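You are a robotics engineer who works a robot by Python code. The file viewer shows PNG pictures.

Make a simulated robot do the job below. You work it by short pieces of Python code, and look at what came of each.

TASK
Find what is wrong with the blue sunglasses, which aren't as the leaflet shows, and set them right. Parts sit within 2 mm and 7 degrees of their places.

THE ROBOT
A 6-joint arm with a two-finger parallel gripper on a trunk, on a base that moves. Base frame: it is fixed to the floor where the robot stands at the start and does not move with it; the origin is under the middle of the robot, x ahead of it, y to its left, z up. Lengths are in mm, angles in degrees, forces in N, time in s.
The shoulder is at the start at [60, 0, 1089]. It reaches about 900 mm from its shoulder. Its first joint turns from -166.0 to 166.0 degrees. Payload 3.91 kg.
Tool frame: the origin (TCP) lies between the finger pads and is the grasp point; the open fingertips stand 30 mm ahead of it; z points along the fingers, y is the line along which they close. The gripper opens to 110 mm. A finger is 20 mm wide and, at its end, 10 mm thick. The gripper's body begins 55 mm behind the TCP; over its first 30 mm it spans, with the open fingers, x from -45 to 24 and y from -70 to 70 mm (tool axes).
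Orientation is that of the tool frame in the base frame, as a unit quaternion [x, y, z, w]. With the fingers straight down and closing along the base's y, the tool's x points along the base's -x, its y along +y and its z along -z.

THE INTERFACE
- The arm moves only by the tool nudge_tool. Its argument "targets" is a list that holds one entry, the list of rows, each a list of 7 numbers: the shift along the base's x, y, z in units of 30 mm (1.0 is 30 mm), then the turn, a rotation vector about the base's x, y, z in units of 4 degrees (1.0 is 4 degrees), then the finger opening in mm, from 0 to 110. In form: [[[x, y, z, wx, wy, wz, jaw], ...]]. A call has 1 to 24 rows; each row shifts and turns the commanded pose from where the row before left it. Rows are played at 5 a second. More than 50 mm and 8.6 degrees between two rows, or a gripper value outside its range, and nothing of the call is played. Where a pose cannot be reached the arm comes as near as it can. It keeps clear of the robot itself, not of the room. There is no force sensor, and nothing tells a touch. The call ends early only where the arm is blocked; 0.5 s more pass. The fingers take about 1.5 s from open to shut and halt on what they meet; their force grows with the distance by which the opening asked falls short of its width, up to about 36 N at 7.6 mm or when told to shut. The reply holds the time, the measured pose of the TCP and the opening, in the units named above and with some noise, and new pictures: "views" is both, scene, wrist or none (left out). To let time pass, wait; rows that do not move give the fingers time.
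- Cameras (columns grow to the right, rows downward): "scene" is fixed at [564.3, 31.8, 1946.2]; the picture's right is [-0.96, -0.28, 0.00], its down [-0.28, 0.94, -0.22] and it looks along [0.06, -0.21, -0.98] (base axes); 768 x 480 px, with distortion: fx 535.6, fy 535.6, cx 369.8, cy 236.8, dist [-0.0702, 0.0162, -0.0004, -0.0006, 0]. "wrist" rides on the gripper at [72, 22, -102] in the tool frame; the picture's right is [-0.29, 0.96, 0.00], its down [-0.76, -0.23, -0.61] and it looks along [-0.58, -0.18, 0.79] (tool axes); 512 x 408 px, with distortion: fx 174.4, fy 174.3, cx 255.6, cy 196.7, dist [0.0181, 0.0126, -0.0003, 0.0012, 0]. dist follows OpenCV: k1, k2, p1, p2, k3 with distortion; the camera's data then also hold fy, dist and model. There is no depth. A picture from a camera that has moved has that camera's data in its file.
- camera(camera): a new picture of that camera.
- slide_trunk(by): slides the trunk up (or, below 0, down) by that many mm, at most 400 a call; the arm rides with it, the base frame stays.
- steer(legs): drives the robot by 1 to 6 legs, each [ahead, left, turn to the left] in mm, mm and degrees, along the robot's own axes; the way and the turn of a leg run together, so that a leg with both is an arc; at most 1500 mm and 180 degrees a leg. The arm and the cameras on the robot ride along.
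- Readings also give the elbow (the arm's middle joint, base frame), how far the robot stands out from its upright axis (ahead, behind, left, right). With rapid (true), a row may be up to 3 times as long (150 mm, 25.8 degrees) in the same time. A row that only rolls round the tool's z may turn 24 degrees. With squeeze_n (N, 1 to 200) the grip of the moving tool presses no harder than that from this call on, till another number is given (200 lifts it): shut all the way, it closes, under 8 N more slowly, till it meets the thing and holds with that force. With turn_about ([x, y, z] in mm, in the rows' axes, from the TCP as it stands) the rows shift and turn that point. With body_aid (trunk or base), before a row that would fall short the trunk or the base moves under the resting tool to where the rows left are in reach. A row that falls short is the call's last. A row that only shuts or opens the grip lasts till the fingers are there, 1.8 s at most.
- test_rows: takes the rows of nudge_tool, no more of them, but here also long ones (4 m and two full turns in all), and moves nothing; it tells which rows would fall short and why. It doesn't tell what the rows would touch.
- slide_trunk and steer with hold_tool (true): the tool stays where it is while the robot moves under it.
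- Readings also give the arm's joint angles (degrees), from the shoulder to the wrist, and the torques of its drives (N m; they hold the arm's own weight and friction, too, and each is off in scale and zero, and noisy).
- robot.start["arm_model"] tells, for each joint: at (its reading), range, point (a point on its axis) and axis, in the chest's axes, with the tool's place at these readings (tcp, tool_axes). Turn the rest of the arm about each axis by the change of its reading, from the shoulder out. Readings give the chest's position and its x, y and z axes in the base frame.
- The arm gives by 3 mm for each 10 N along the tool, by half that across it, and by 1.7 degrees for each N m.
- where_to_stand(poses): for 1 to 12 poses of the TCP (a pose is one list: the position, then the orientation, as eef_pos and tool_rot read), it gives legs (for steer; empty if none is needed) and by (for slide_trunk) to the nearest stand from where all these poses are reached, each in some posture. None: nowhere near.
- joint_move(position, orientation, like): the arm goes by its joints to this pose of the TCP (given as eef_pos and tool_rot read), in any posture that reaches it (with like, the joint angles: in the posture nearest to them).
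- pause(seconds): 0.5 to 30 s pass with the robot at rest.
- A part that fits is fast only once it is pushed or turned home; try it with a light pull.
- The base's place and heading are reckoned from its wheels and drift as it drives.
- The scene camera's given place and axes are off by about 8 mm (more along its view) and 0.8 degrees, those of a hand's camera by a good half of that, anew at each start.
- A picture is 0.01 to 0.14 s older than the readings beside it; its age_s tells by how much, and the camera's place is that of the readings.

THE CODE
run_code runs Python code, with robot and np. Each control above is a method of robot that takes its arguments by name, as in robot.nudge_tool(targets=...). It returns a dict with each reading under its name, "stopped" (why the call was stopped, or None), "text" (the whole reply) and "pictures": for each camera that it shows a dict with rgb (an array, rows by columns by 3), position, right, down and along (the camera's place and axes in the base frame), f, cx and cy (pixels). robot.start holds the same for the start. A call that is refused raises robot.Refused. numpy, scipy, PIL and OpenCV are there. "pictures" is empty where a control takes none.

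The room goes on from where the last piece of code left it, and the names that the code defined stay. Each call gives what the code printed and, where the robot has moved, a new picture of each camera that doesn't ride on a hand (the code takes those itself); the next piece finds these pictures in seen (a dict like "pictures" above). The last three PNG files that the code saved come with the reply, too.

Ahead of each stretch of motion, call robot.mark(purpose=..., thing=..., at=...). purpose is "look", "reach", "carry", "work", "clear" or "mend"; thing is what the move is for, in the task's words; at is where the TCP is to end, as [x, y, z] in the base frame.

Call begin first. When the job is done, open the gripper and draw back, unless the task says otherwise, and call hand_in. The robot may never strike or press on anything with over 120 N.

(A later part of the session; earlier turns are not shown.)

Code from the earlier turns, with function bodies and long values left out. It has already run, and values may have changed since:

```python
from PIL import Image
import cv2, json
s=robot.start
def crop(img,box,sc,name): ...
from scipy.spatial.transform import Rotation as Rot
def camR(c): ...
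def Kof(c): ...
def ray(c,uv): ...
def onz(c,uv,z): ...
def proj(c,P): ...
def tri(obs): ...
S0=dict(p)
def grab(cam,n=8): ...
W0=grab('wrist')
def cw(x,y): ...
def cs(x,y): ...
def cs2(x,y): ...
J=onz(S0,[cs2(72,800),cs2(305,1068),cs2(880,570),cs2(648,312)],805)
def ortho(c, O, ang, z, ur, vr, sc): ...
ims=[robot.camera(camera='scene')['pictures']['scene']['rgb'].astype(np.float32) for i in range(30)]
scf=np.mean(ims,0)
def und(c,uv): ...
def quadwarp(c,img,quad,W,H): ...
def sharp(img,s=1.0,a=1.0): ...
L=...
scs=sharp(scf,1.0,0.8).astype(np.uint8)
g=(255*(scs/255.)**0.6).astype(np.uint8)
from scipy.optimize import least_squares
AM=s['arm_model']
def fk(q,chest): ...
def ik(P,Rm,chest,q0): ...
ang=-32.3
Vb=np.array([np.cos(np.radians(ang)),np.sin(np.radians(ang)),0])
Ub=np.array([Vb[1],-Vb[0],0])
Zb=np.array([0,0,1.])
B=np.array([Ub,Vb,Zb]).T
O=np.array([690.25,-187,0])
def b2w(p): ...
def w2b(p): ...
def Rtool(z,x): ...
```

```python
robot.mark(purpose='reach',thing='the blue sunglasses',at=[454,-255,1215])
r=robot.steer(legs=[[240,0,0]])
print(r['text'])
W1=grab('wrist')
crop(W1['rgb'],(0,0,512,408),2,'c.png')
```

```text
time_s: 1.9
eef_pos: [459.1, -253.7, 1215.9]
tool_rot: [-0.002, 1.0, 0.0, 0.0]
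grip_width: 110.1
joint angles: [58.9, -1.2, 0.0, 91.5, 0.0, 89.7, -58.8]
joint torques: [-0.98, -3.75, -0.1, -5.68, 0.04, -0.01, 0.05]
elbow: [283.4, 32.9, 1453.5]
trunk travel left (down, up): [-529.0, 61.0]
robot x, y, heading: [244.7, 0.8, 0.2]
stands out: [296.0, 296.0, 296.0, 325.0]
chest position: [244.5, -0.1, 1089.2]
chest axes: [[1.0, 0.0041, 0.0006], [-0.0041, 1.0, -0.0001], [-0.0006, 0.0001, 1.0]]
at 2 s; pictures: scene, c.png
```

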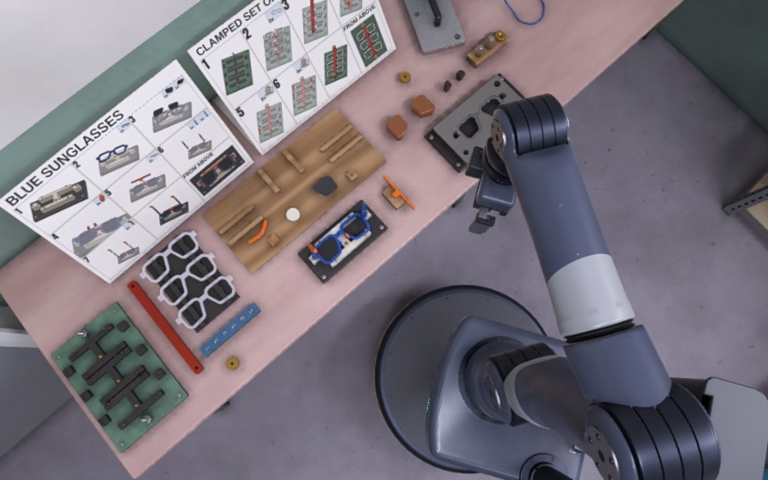

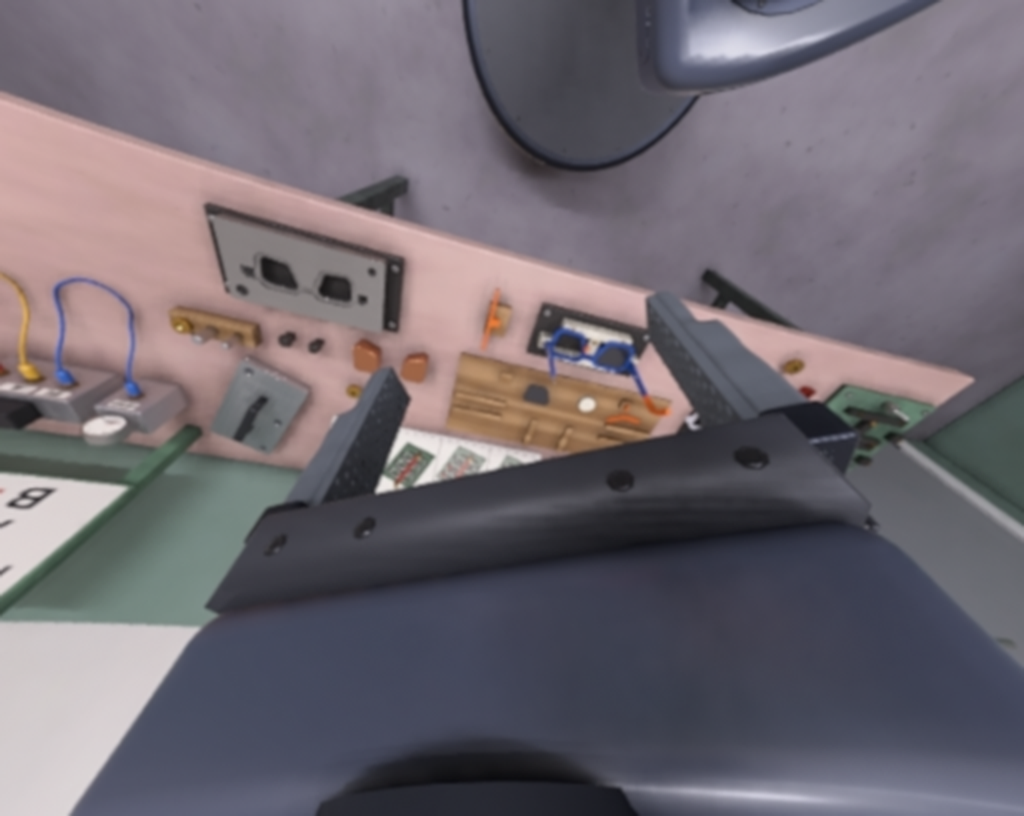

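```python
from scipy.spatial.transform import Slerp
ST={'P':np.array(r['eef_pos'],float),'R':Rot.from_quat(r['tool_rot']),'jaw':110.}
LOG=[]
def show(r):
    P=w2b(r['eef_pos']); Rm=B.T@Rot.from_quat(r['tool_rot']).as_matrix()
    print('t',r['time_s'],'bench',P.round(1),'x',Rm[:,0].round(3),'z',Rm[:,2].round(3),'grip',r['grip_width'],'stopped',r['stopped'])
    print('  q',r['joint angles'],'tau',r['joint torques'],'chest',r['chest position'])
def rows_for(wps,step=30,astep=6,ease=True,nmin=1):
    # wps: list of (bench pos, Rmat world or None, jaw or None); one flowing path
    Ps=[ST['P']];Rs=[ST['R']];Js=[ST['jaw']]
    for P,Rm,j in wps:
        Ps.append(b2w(P) if P is not None else Ps[-1]); Rs.append(Rot.from_matrix(Rm) if Rm is not None else Rs[-1]); Js.append(j if j is not None else Js[-1])
    L=[max(np.linalg.norm(Ps[i+1]-Ps[i])/step,np.degrees((Rs[i+1]*Rs[i].inv()).magnitude())/astep,1e-3) for i in range(len(wps))]
    cum=np.r_[0,np.cumsum(L)]
    n=max(nmin,int(np.ceil(cum[-1]*(1.25 if ease and cum[-1]>2 else 1))))
    t=np.linspace(0,1,n+1)
    if ease and cum[-1]>2:
        a=0.2; t=np.where(t<a,t*t/(2*a*(1-a)),np.where(t>1-a,1-(1-t)**2/(2*a*(1-a)),(t-a/2)/(1-a)))
    sv=np.clip(t*cum[-1],0,cum[-1])
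    PP=np.array([np.interp(sv,cum,np.array(Ps)[:,k]) for k in range(3)]).T
    RR=Slerp(cum,Rot.concatenate(Rs))(sv); JJ=np.interp(sv,cum,Js)
    rows=[[*((PP[i+1]-PP[i])/30),*(np.degrees((RR[i+1]*RR[i].inv()).as_rotvec())/4),JJ[i+1]] for i in range(n)]
    return [[float(x) for x in q] for q in rows],(Ps[-1],Rs[-1],Js[-1])
def go(wps,step=30,astep=6,ease=True,nmin=1,quiet=False,**kw):
    global r
    rows,end=rows_for(wps,step,astep,ease,nmin)
    for i in range(0,len(rows),24):
        r=robot.nudge_tool(targets=[rows[i:i+24]],**kw)
        if r['stopped']: break
    ST['P'],ST['R'],ST['jaw']=end
    LOG.append(r)
    if not quiet or r['stopped']: show(r); print('  err',((np.array(r['eef_pos'])-ST['P'])@B).round(2),(np.degrees((Rot.from_quat(r['tool_rot'])*ST['R'].inv()).as_rotvec())@B).round(2))
    return r
VW={}
def look(name,n=10):
    c=grab('wrist',n); c['r']=r; c['cmd']=(ST['P'].copy(),ST['R']); VW[name]=c
    Image.fromarray(c['rgb']).save('/tmp/w_%s.png'%name) if False else None
    return c
def zoom(c,box,sc,name,sh=0.8,gamma=1.0):
    img=sharp(c['rgb'],1.0,sh); img=(255*(img/255)**gamma).astype(np.uint8); crop(img,box,sc,name)
W0['r']=s; W1['r']=r; VW['W0']=W0; VW['W1']=W1
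Rd=Rtool((0,0,-1),(0,-1,0))
robot.mark(purpose='look',thing='the blue sunglasses',at=b2w((25,-10,1030)).tolist())
go([((25,-10,1030),Rd,110)])
c=look('A')
zoom(c,(0,0,512,300),3,'c.png')
```

```text
t 5.0 bench [  24.8   -8.6 1031.1] x [ 0.002 -1.     0.002] z [ 0.001 -0.002 -1.   ] grip 110.1 stopped None
  q [29.4, 27.2, 0.0, 92.2, -0.1, 60.7, 3.1] tau [-0.16, -10.75, -0.03, -4.31, -0.03, 0.15, -0.03] chest [245.7, -0.6, 1089.2]
  err [-0.16  1.39  1.1 ] [-0.11 -0.03  0.14]
at 5 s; pictures: scene, c.png
```

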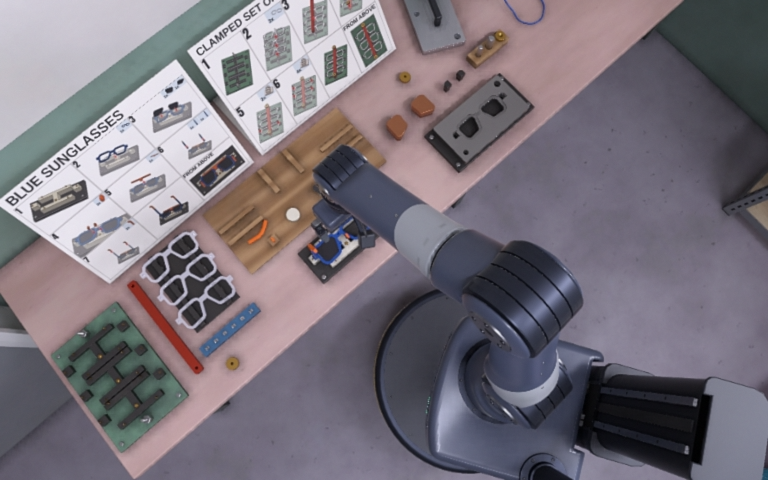

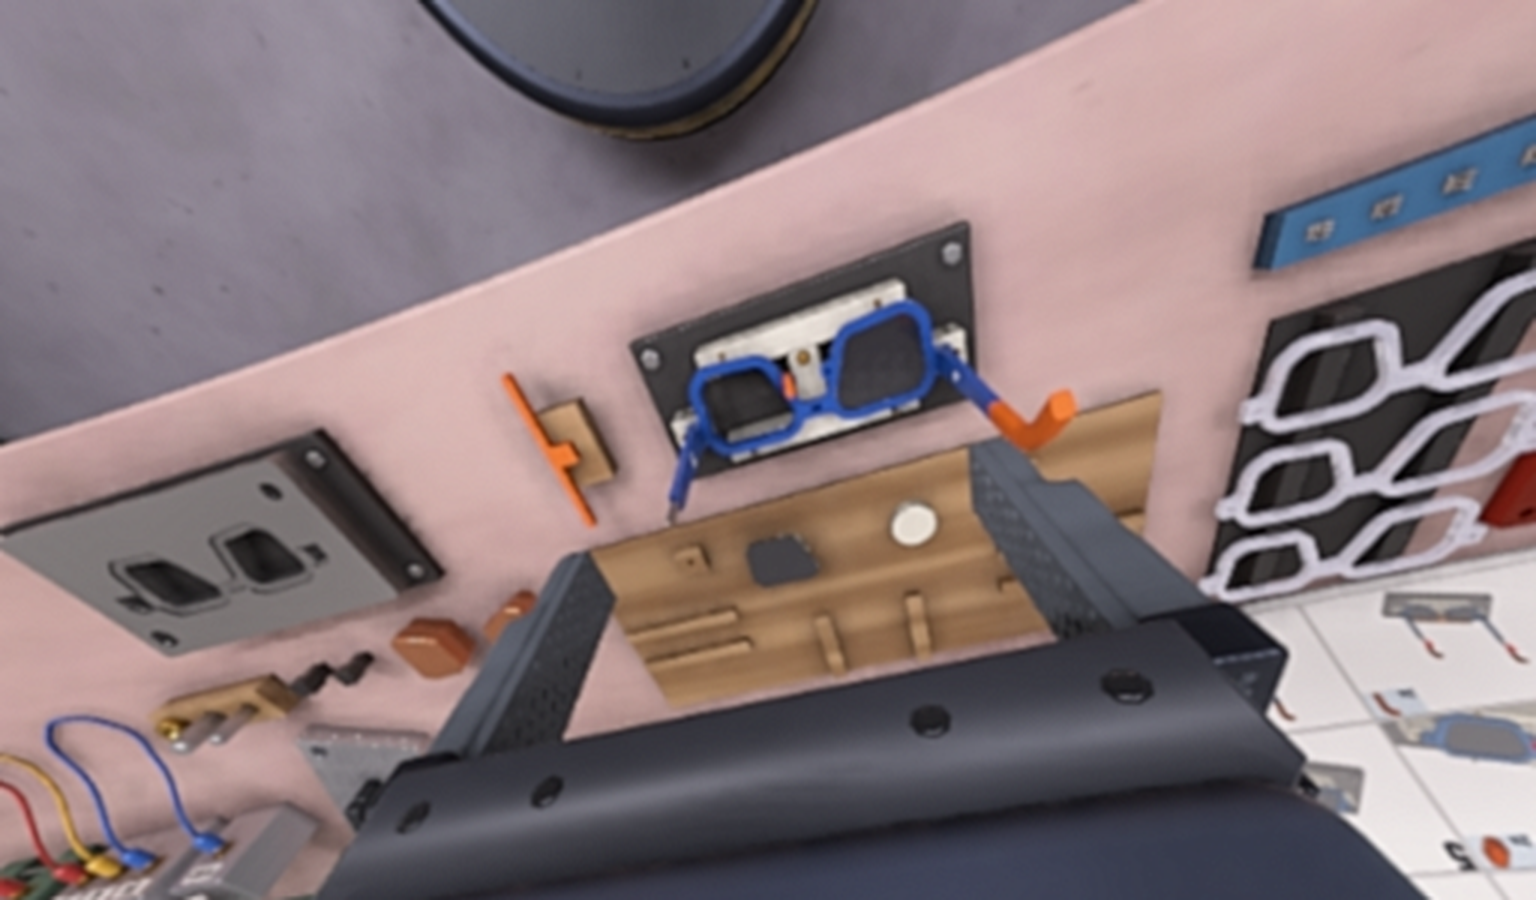

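```python
def z3(x,y): return np.array([x/3-.5,y/3-.5])
def z2(x,y): return np.array([x/2-.5,y/2-.5])
A=VW['A']
for k,o in {'rtemple':[(A,z3(671,520)),(W1,z2(552,377))],'rtemple_s':[(A,z3(671,520)),(S0,cs2(660,337))],'ltip':[(A,z3(1063,403)),(S0,cs2(235,777))],'brass':[(A,z3(803,357)),(S0,cs2(507,705))],'screwL':[(A,z3(951,252)),(S0,cs2(305,1008))],'screwR':[(A,z3(650,357)),(S0,cs2(824,560))],'ped':[(A,z3(913,523)),(W1,z2(587,405))],'ped_s':[(A,z3(913,523)),(S0,cs2(25,445))]}.items():
    X,e=tri(o); print(k,w2b(X).round(1),e)
zoom(A,(160,60,380,210),7,'c.png')
```

```text
rtemple [ 78.7  14.9 932. ] [array([-0.2, -1.6]), array([-0.3,  0.7])]
rtemple_s [ 60.4  -4.1 979. ] [array([2. , 0.6]), array([ 1.1, -0.1])]
ltip [-65.7 -10.7 974.7] [array([ 2.4, -5.7]), array([-0.6, -2.5])]
brass [ 6.200e+00 -6.000e-01  7.878e+02] [array([ 0.7, -3.1]), array([-0.4, -2.3])]
screwL [-82.3 -26.8 787.4] [array([-0.2, -2. ]), array([-0.9, -1. ])]
screwR [ 63.7 -47.8 917.7] [array([-1., -3.]), array([-1. , -1.3])]
ped [-35.6 116.5 829.4] [array([0. , 0.7]), array([ 0.1, -0.3])]
ped_s [-41.1 116.8 821.5] [array([ 1.9, -1.9]), array([ 0.7, -2.3])]
at 5 s; pictures: c.png
```

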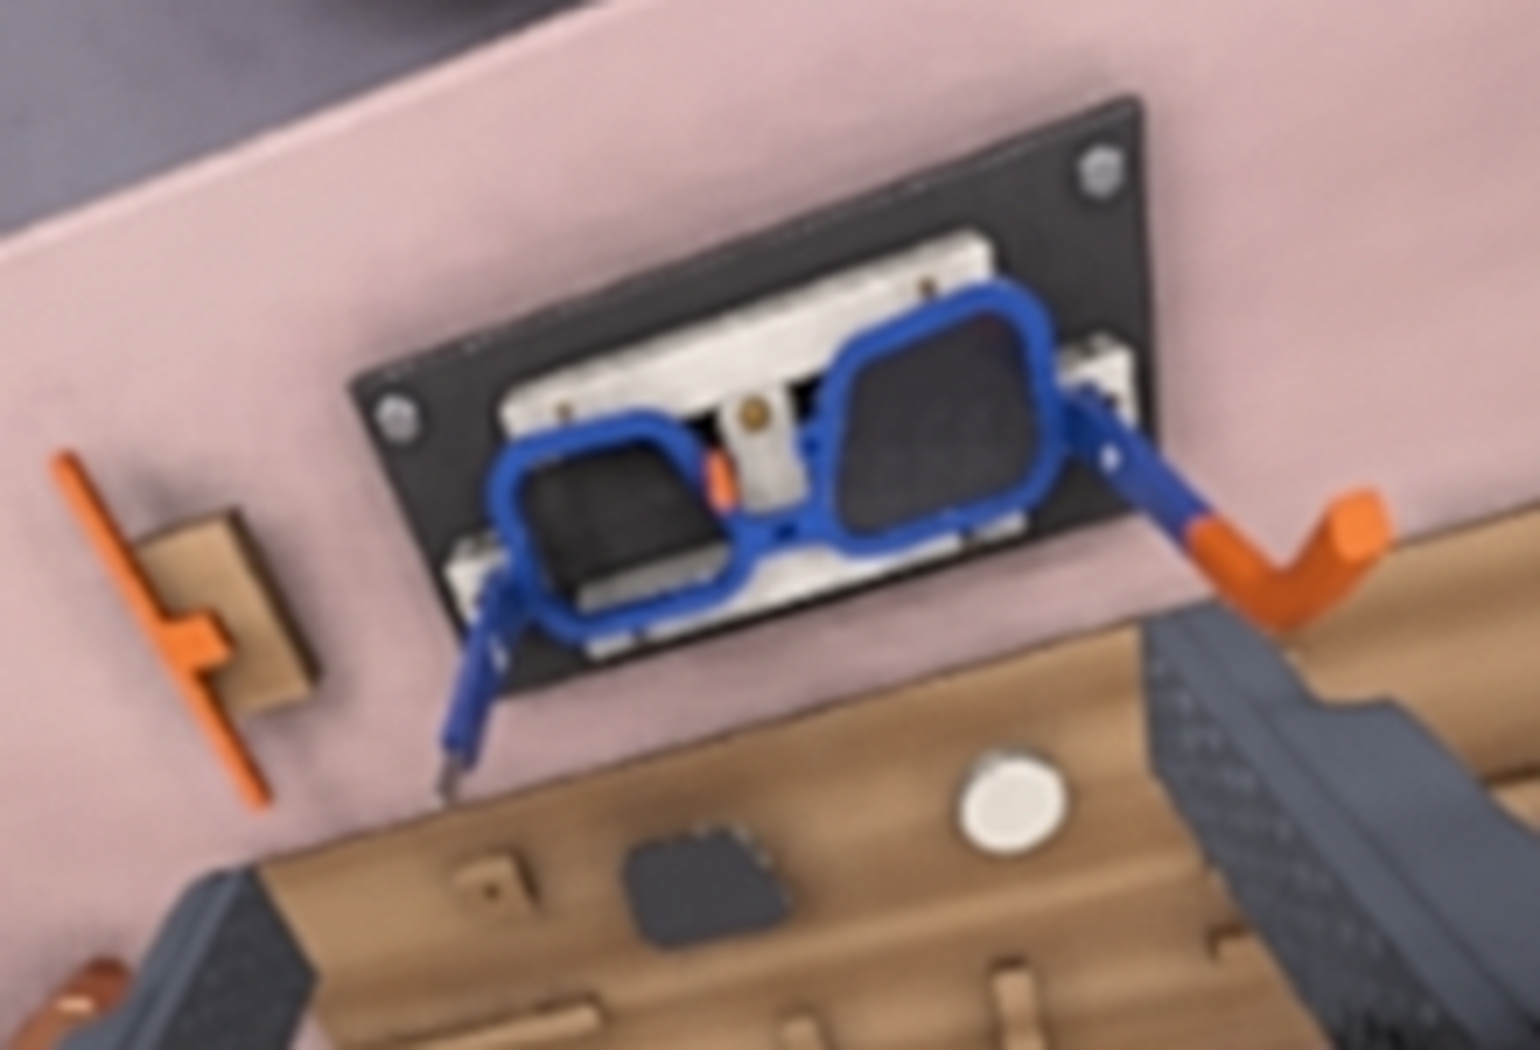

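```python
robot.mark(purpose='look',thing='the blue sunglasses',at=b2w((25,80,905)).tolist())
go([((25,60,1025),Rd,110),((25,80,990),Rd,110),((25,80,905),Rd,110)],step=25)
c=look('B')
zoom(c,(0,0,512,300),3,'c.png')
```

```text
t 7.3 bench [ 26.   80.3 904.5] x [ 0.002 -1.     0.004] z [ 0.001 -0.004 -1.   ] grip 110.1 stopped None
  q [30.0, 50.7, 0.0, 77.9, -0.2, 51.6, 2.6] tau [-0.19, -15.15, -0.02, -3.57, -0.04, 0.03, -0.02] chest [246.1, -0.8, 1089.2]
  err [ 1.03  0.28 -0.5 ] [-0.22 -0.06  0.14]
at 7 s; pictures: scene, c.png
```

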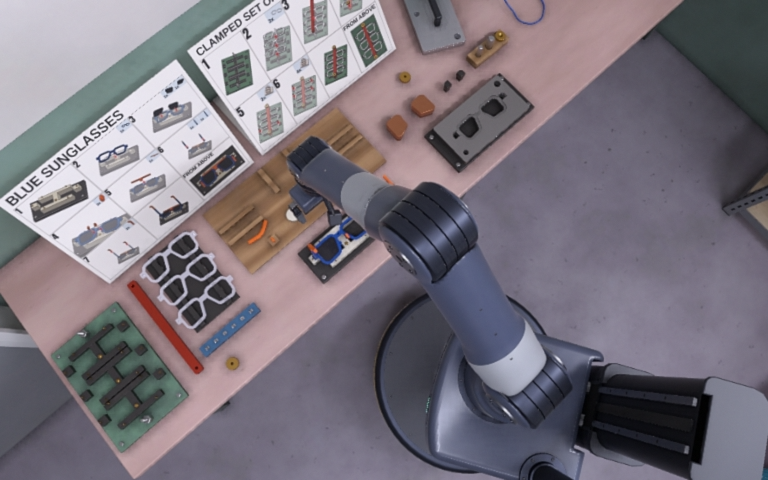

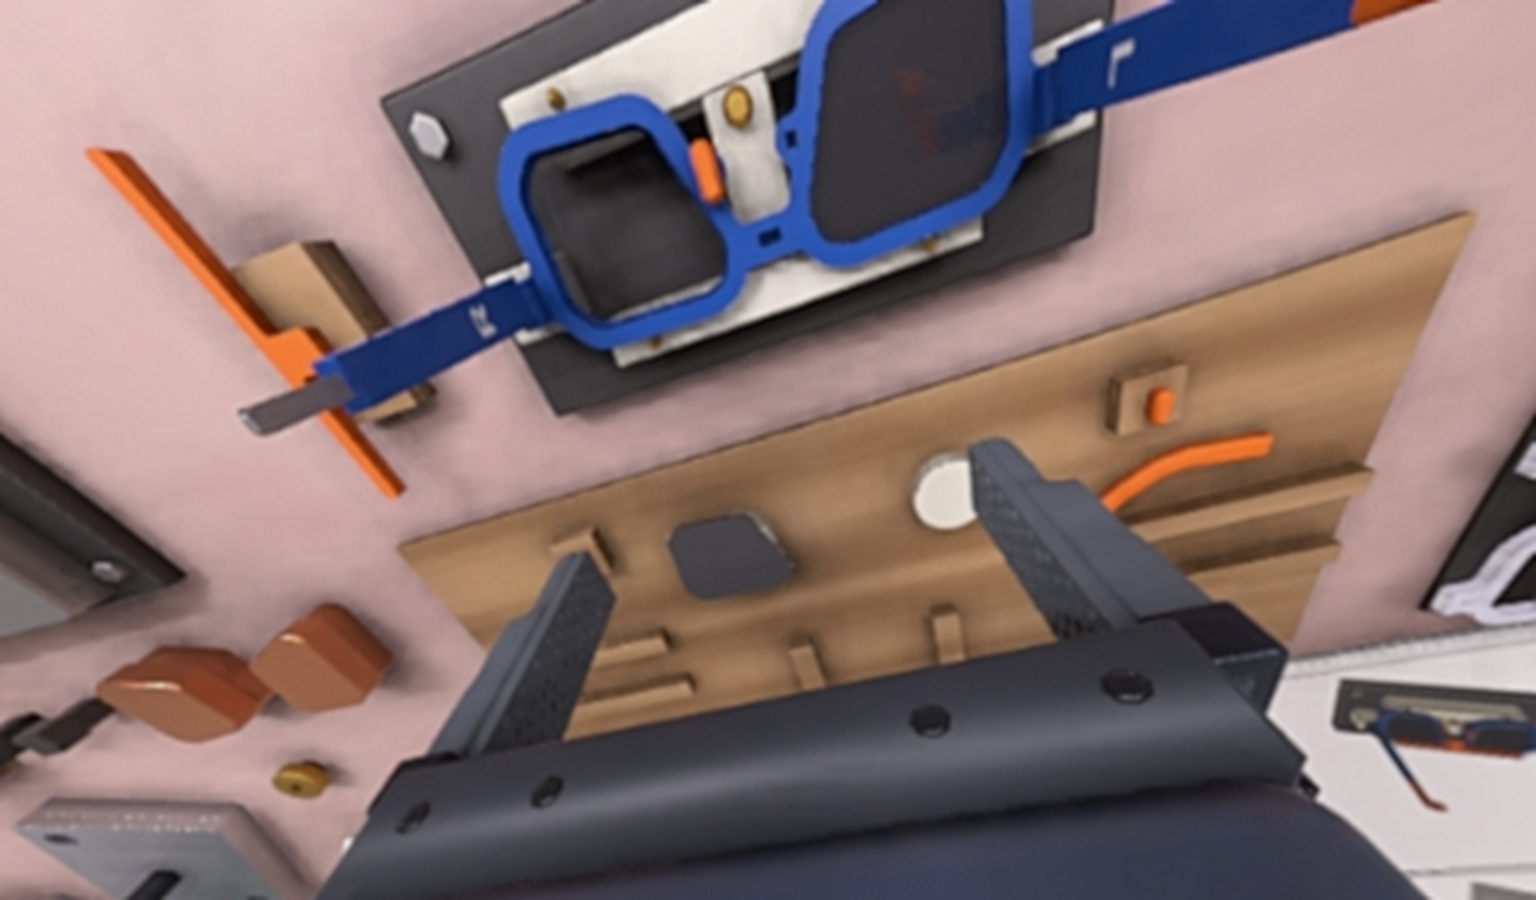

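```python
rs=[];cs_=[]
for i in range(6):
    q=robot.pause(seconds=0.5); rs.append(q); cc=robot.camera(camera='wrist')['pictures']['wrist']; cs_.append(cc)
    print(q['time_s'],q['eef_pos'],q['tool_rot'],q['joint angles'],q['chest position'],q['grip_width'],q['robot x, y, heading'])
    print('    ',cc['position'],cc['right'],cc['along'],q['joint torques'])
print(q['text'])
g0=cv2.cvtColor(VW['B']['rgb'],cv2.COLOR_RGB2GRAY).astype(np.float32)[10:140,120:380]
for cc in cs_:
    g1=cv2.cvtColor(cc['rgb'],cv2.COLOR_RGB2GRAY).astype(np.float32)[10:140,120:380]
    wm=np.eye(2,3,dtype=np.float32); cv2.findTransformECC(g0,g1,wm,cv2.MOTION_TRANSLATION); print(wm[:,2])
```

```text
7.8 [743.7, -251.2, 905.3] [0.277, 0.961, 0.0, -0.001] [30.0, 50.6, 0.0, 77.9, -0.1, 51.6, 2.5] [246.0, -0.8, 1089.2] 110.1 [244.7, 0.8, 0.2]
     [ 695.7 -196.7 1009.2] [ 0.7564  0.6542 -0.0034] [ 0.3942 -0.4598 -0.7957] [-0.42, -15.17, -0.03, -3.68, -0.05, 0.16, 0.0]
8.3 [743.8, -251.2, 905.4] [0.277, 0.961, 0.0, -0.001] [30.0, 50.6, 0.0, 77.9, -0.1, 51.6, 2.6] [246.0, -0.8, 1089.2] 110.1 [244.7, 0.8, 0.2]
     [ 695.1 -197.1 1009.6] [ 0.755   0.6557 -0.0043] [ 0.3958 -0.4609 -0.7943] [-0.35, -14.77, -0.04, -3.83, -0.03, 0.16, -0.01]
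8.8 [743.8, -251.2, 905.3] [0.277, 0.961, 0.0, -0.001] [30.0, 50.6, 0.0, 77.9, -0.1, 51.6, 2.6] [246.0, -0.8, 1089.2] 110.1 [244.7, 0.8, 0.2]
     [ 695.1 -197.1 1009.6] [ 0.755   0.6557 -0.0043] [ 0.3958 -0.4609 -0.7944] [-0.21, -14.7, -0.23, -3.7, -0.01, 0.14, 0.01]
9.3 [743.8, -251.2, 905.3] [0.277, 0.961, 0.0, -0.001] [30.0, 50.6, 0.0, 77.9, -0.1, 51.6, 2.6] [246.0, -0.8, 1089.2] 110.1 [244.7, 0.8, 0.2]
     [ 695.1 -197.1 1009.6] [ 0.755   0.6557 -0.0043] [ 0.3957 -0.4609 -0.7944] [-0.4, -14.74, -0.08, -3.59, -0.04, 0.13, -0.01]
9.9 [743.8, -251.2, 905.3] [0.277, 0.961, 0.0, -0.001] [30.0, 50.6, 0.0, 77.9, -0.1, 51.6, 2.6] [246.0, -0.8, 1089.2] 110.1 [244.7, 0.8, 0.2]
     [ 695.1 -197.1 1009.6] [ 0.755   0.6557 -0.0043] [ 0.3957 -0.4609 -0.7944] [-0.29, -14.75, -0.19, -3.6, -0.01, 0.16, 0.02]
10.4 [743.8, -251.2, 905.3] [0.277, 0.961, 0.0, -0.001] [30.0, 50.6, 0.0, 77.9, -0.1, 51.6, 2.6] [246.0, -0.8, 1089.2] 110.1 [244.7, 0.8, 0.2]
     [ 695.1 -197.1 1009.6] [ 0.755   0.6557 -0.0043] [ 0.3958 -0.4609 -0.7944] [-0.34, -14.68, -0.15, -3.62, -0.03, 0.13, 0.0]
time_s: 10.4
eef_pos: [743.8, -251.2, 905.3]
tool_rot: [0.277, 0.961, 0.0, -0.001]
grip_width: 110.1
joint angles: [30.0, 50.6, 0.0, 77.9, -0.1, 51.6, 2.6]
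joint torques: [-0.34, -14.68, -0.15, -3.62, -0.03, 0.13, 0.0]
elbow: [533.5, -131.1, 1344.7]
trunk travel left (down, up): [-529.0, 61.0]
robot x, y, heading: [244.7, 0.8, 0.2]
stands out: [557.0, 296.0, 296.0, 318.0]
chest position: [246.0, -0.8, 1089.2]
chest axes: [[1.0, 0.0042, -0.0009], [-0.0042, 1.0, 0.0002], [0.0009, -0.0002, 1.0]]
[0.2071323  0.08454966]
[ 0.17159076 -0.00143621]
[0.16369595 0.00944865]
[0.17516    0.02105593]
[0.16463655 0.01367446]
[0.15485337 0.01259044]
at 10 s; pictures: scene
```

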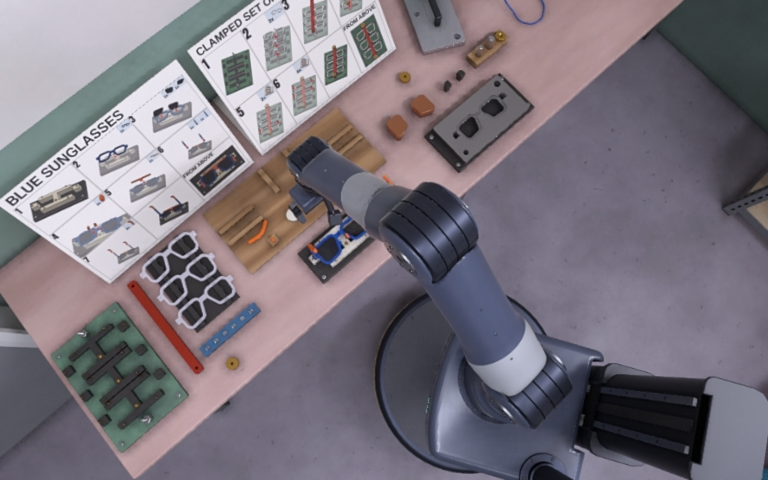

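```python
r=q
look('B',16)
def settle(t=0.8):
    global r
    r=robot.pause(seconds=t); show(r); print('  err',((np.array(r['eef_pos'])-ST['P'])@B).round(2),(np.degrees((Rot.from_quat(r['tool_rot'])*ST['R'].inv()).as_rotvec())@B).round(2))
Rx=Rtool((0,0,-1),(1,0,0))
robot.mark(purpose='reach',thing='the loose lens',at=b2w((48,118,895)).tolist())
go([((48,118,895),Rx,62)],astep=8,quiet=True)
settle()
c=look('C',16)
zoom(c,(0,0,512,300),3,'c.png')
```

```text
t 14.8 bench [ 49.5 120.2 894.4] x [ 1.    -0.004  0.002] z [ 0.002 -0.001 -1.   ] grip 61.3 stopped None
  q [32.6, 56.1, 0.0, 68.6, -0.1, 55.4, -89.8] tau [-0.22, -16.0, -0.2, -3.93, -0.07, 0.14, 0.01] chest [246.1, -0.9, 1089.2]
  err [ 1.53  2.22 -0.6 ] [-0.06 -0.1  -0.21]
at 15 s; pictures: scene, c.png
```

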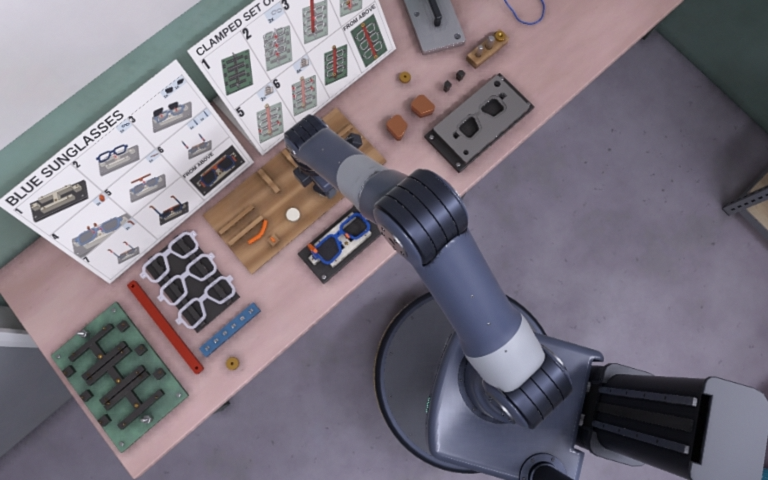

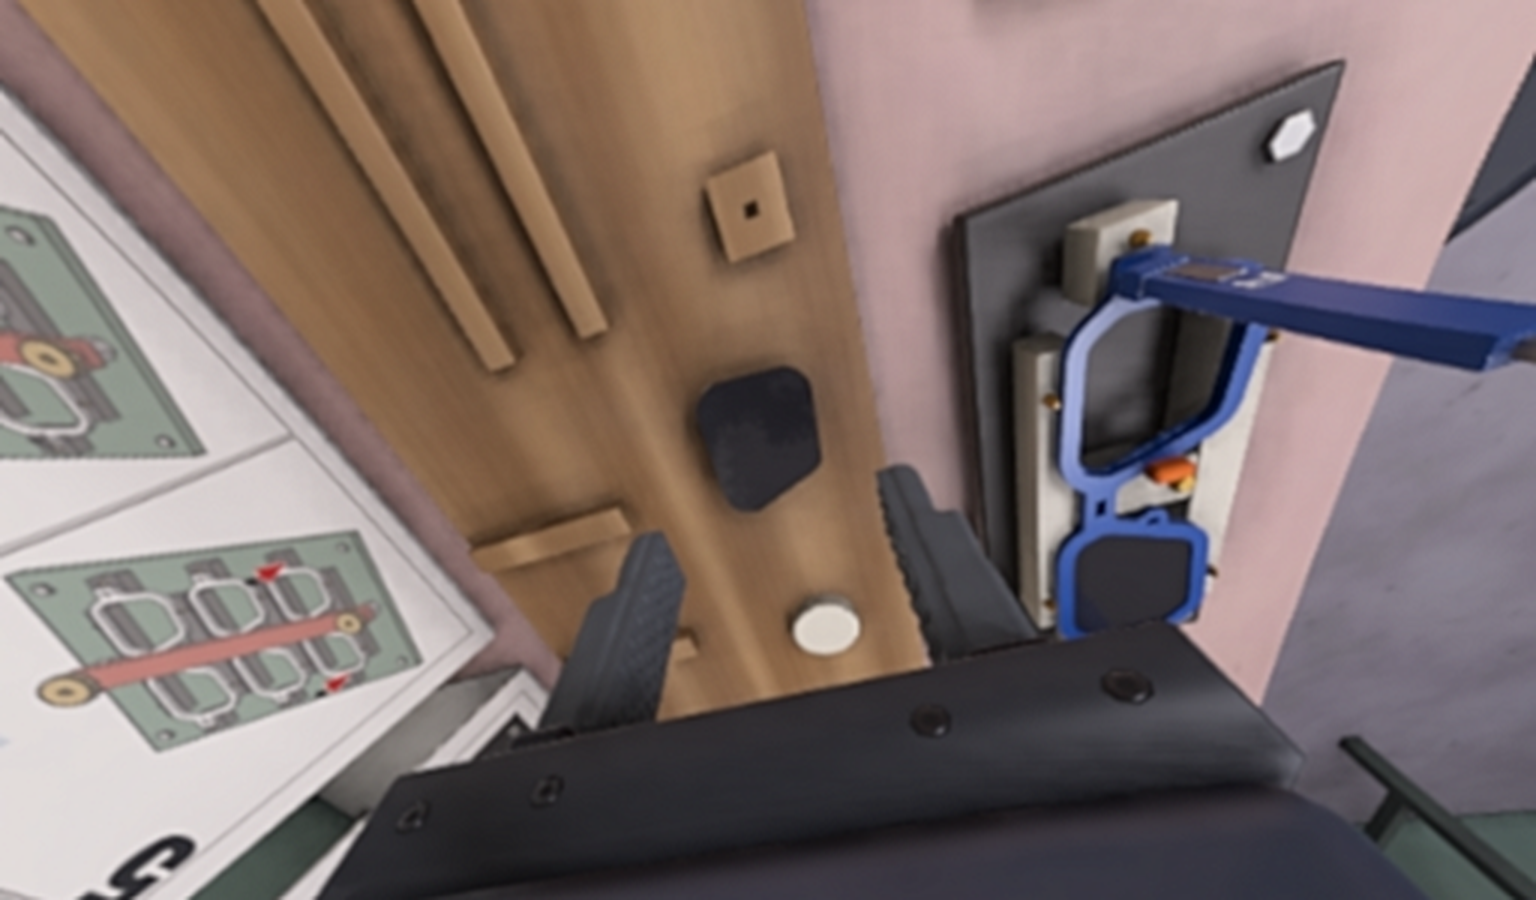

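```python
from PIL import ImageDraw
def zg(c,box,sc,name=None,pts=None,lines=None,sh=0.6,gamma=0.8,tick=10):
    x0,y0,x1,y1=box
    img=sharp(c['rgb'],1.0,sh); img=(255*(img/255)**gamma).astype(np.float32)
    xs=np.arange(int((x1-x0)*sc))/sc+x0; ys=np.arange(int((y1-y0)*sc))/sc+y0
    xx,yy=np.meshgrid(xs,ys)
    im=Image.fromarray(cv2.remap(img,xx.astype(np.float32),yy.astype(np.float32),cv2.INTER_CUBIC).clip(0,255).astype(np.uint8))
    d=ImageDraw.Draw(im)
    for x in range(int(np.ceil(x0/tick))*tick,int(x1),tick): d.line([((x-x0)*sc,0),((x-x0)*sc,6)],fill=(0,255,0)); d.text(((x-x0)*sc+2,6),str(x),fill=(0,255,0))
    for y in range(int(np.ceil(y0/tick))*tick,int(y1),tick): d.line([(0,(y-y0)*sc),(6,(y-y0)*sc)],fill=(0,255,0)); d.text((8,(y-y0)*sc-4),str(y),fill=(0,255,0))
    if pts is not None:
        for x,y in np.array(pts).reshape(-1,2):
            X,Y=(x-x0)*sc,(y-y0)*sc; d.line([(X-4,Y),(X+4,Y)],fill=(0,255,0)); d.line([(X,Y-4),(X,Y+4)],fill=(0,255,0))
    cols=[(0,255,0),(255,255,0),(0,255,255),(255,0,255),(255,255,255)]
    if lines is not None:
        for i,l in enumerate(lines): d.line([((x-x0)*sc,(y-y0)*sc) for x,y in l],fill=cols[i%5])
    if name: im.save(name)
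    return im
zg(VW['B'],(120,0,280,150),10,'a.png')
zg(VW['C'],(300,10,460,170),10,'b.png')
zg(VW['C'],(150,40,330,230),8,'c.png')
```

```text
at 15 s; pictures: a.png, b.png, c.png
```

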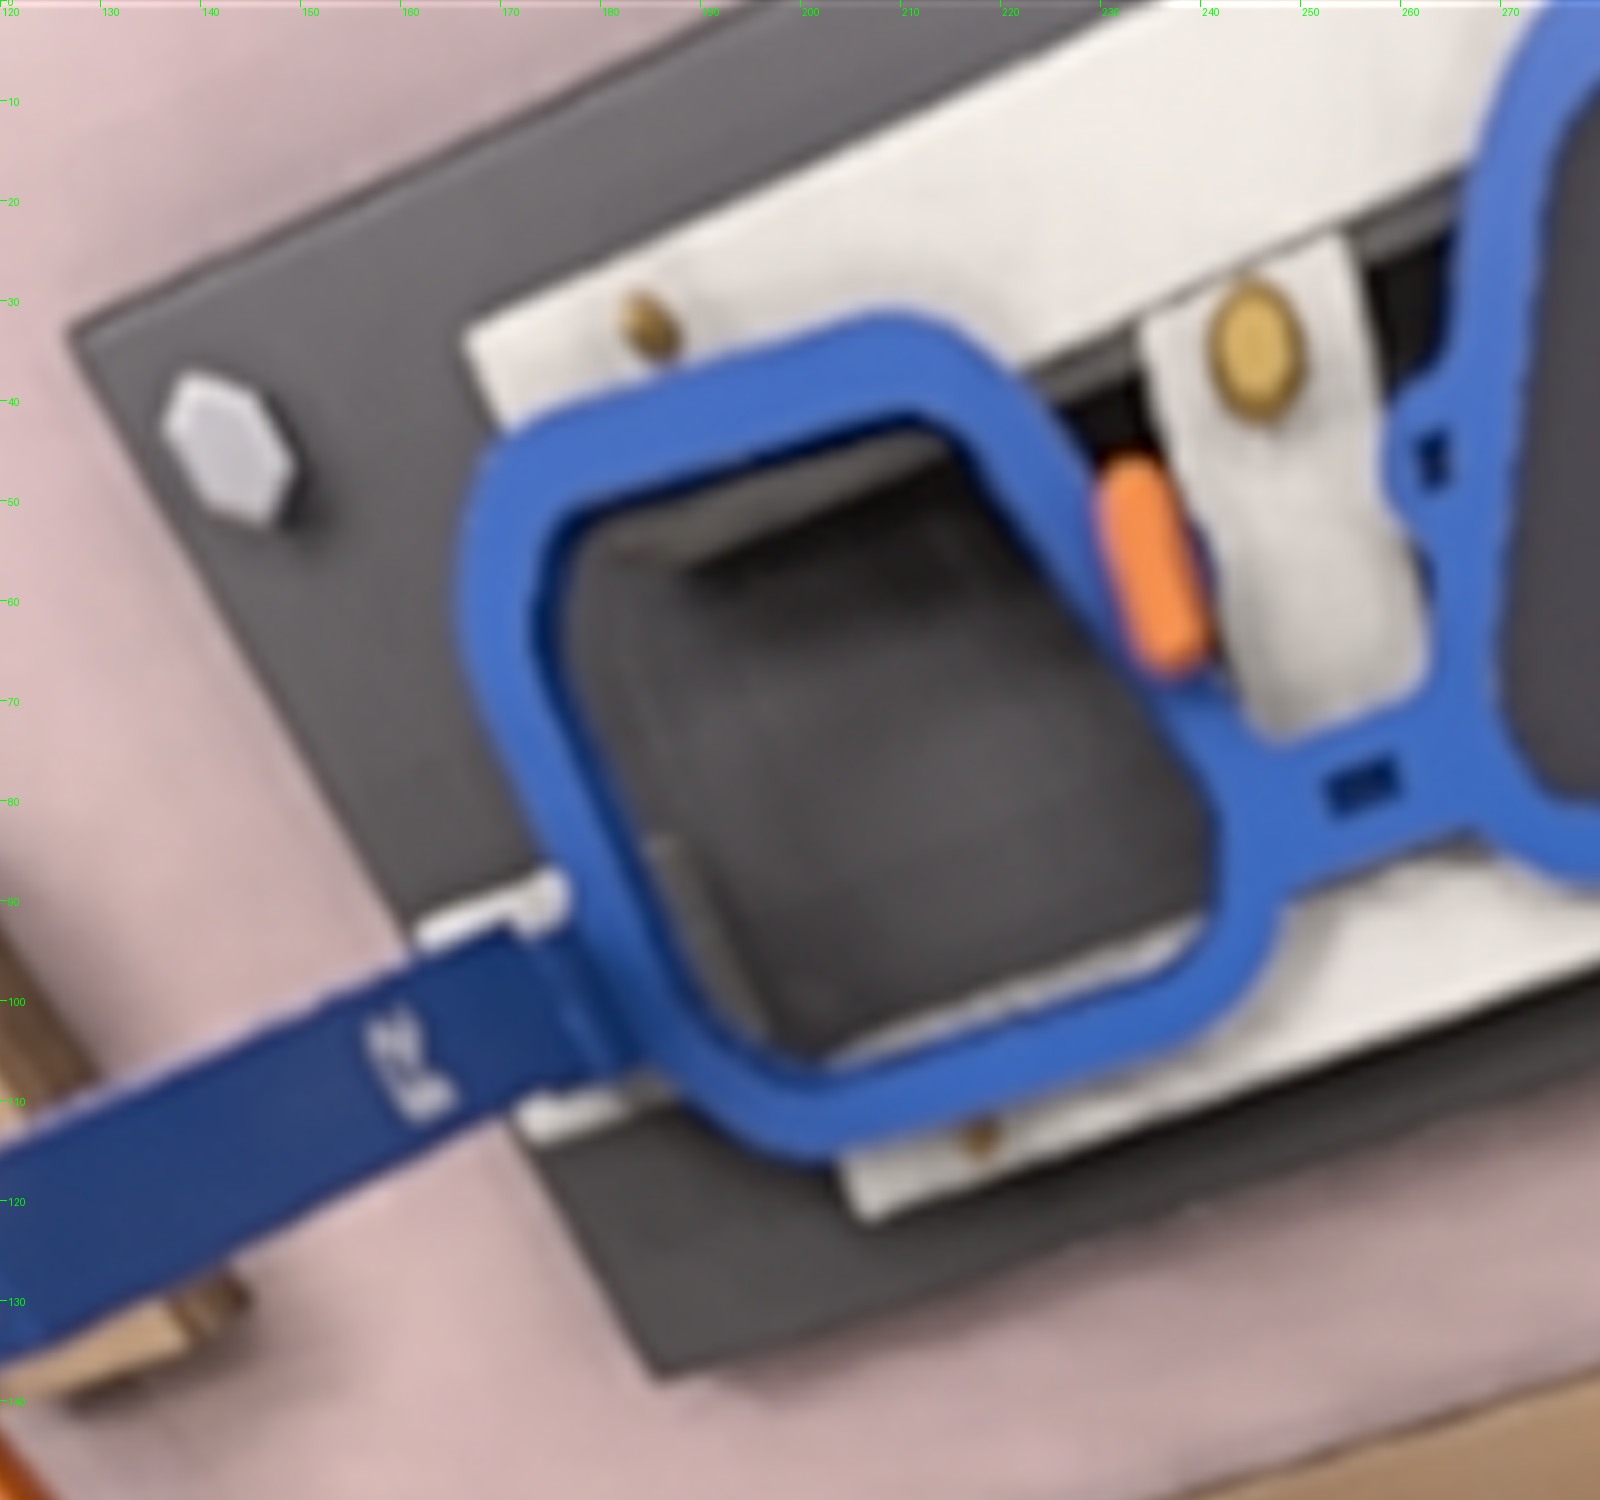

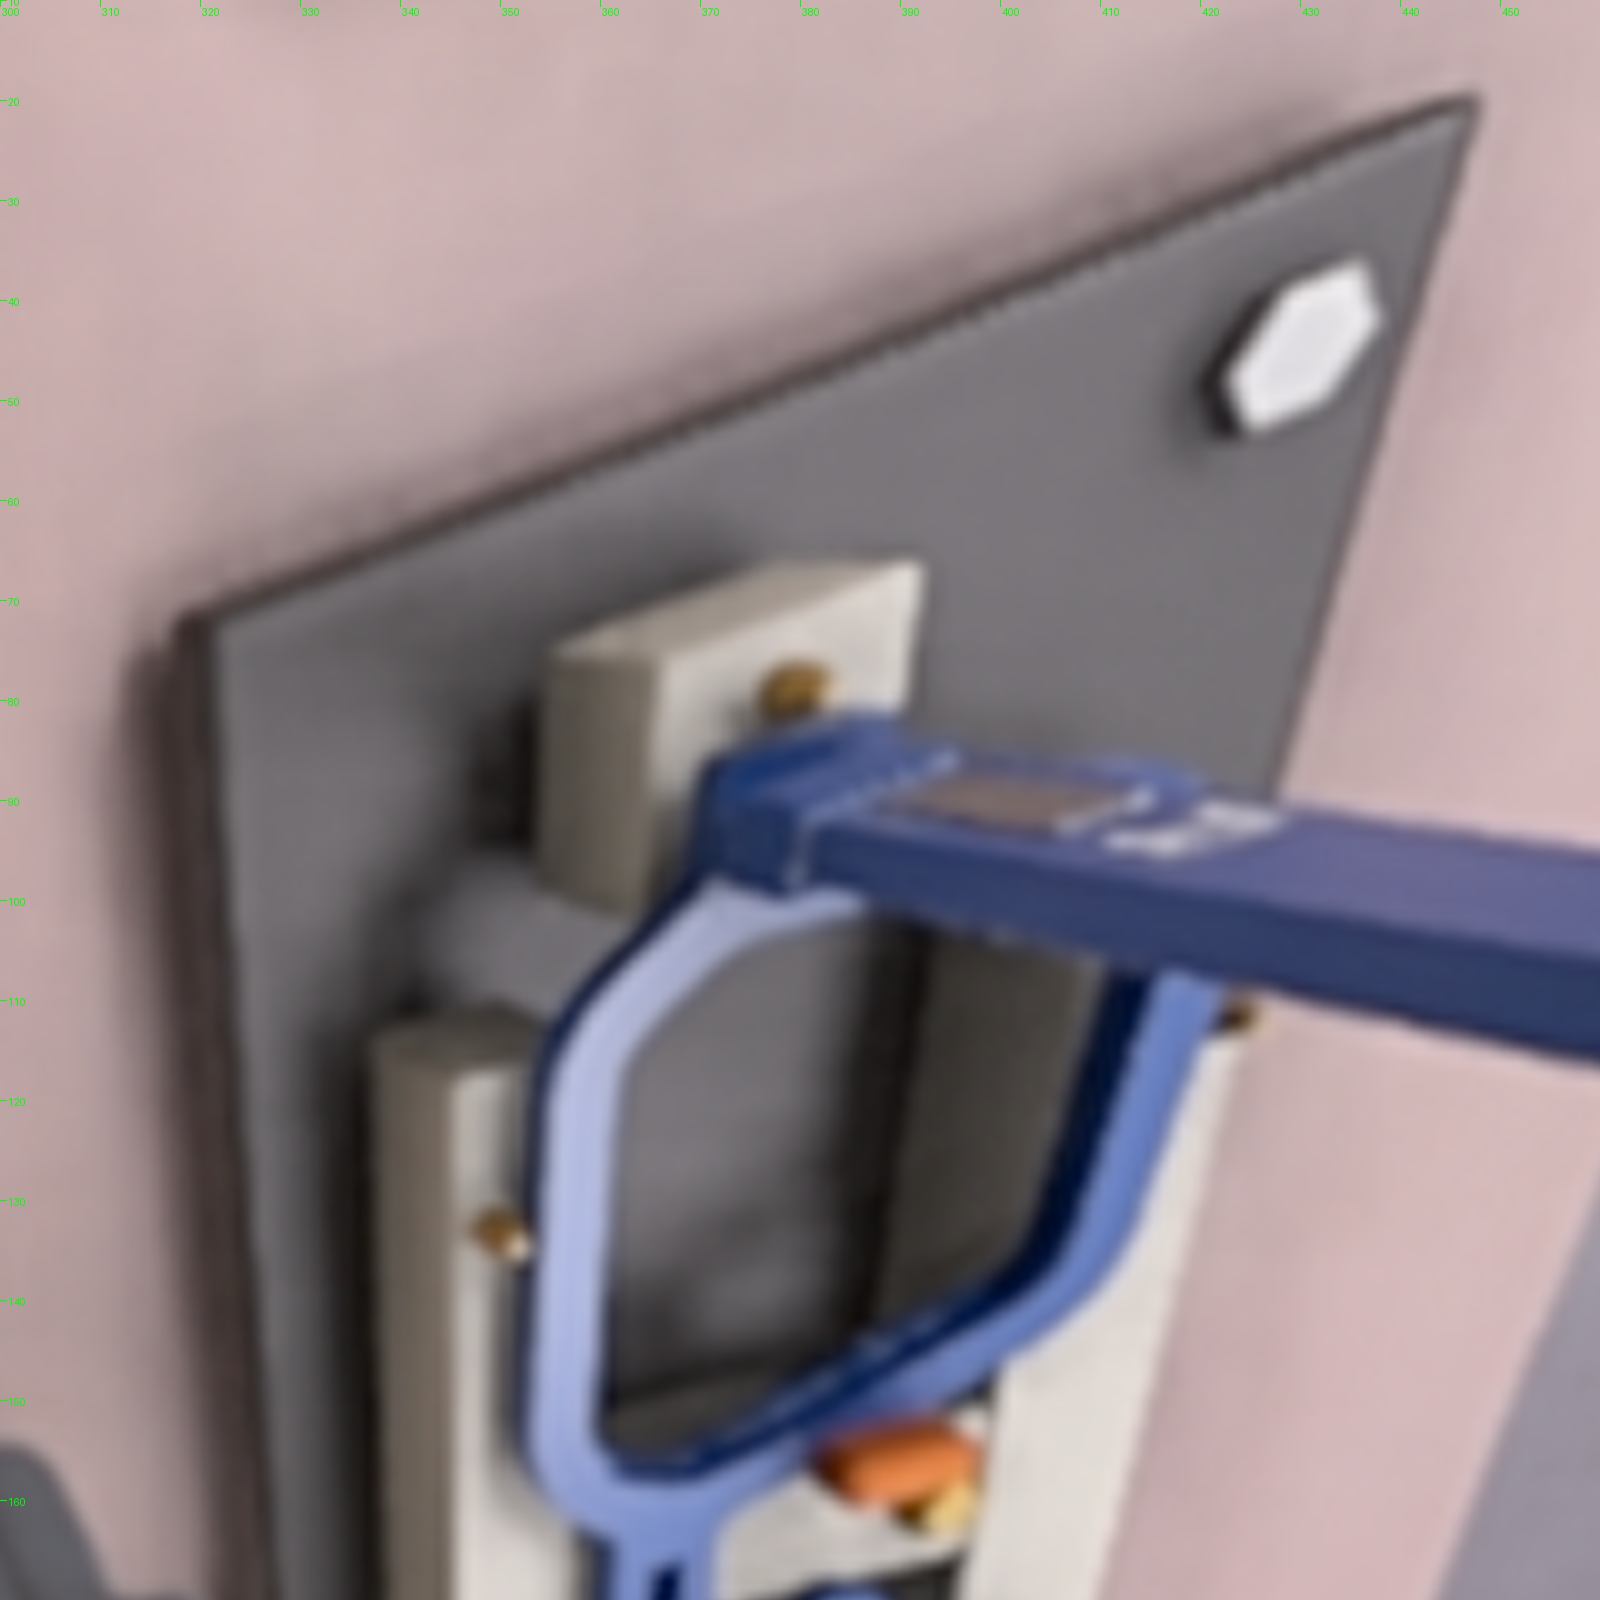

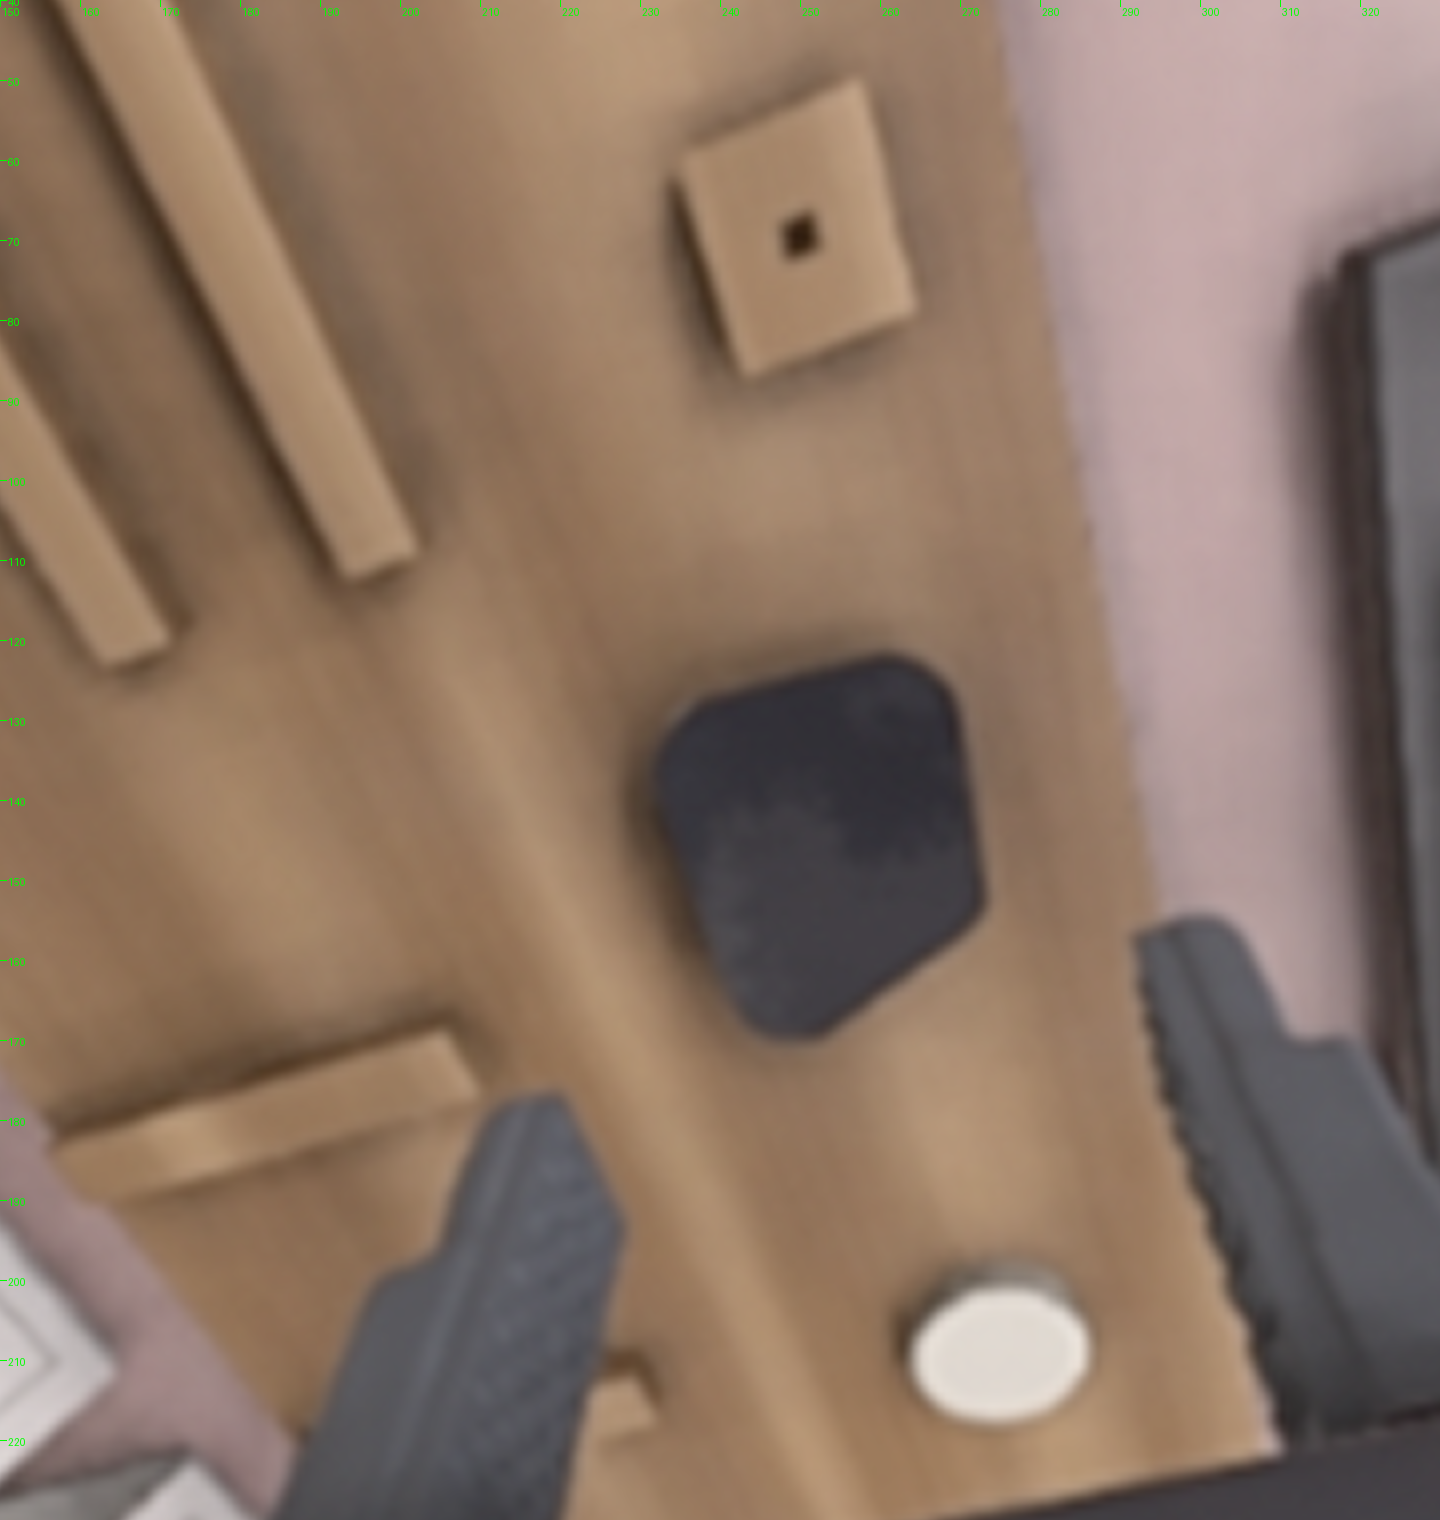

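```python
zg(VW['C'],(330,140,430,220),12,'a.png')
zg(VW['B'],(120,130,400,260),6,'b.png')
zg(VW['A'],(200,65,340,235),9,'c.png')
```

```text
at 15 s; pictures: a.png, b.png, c.png
```

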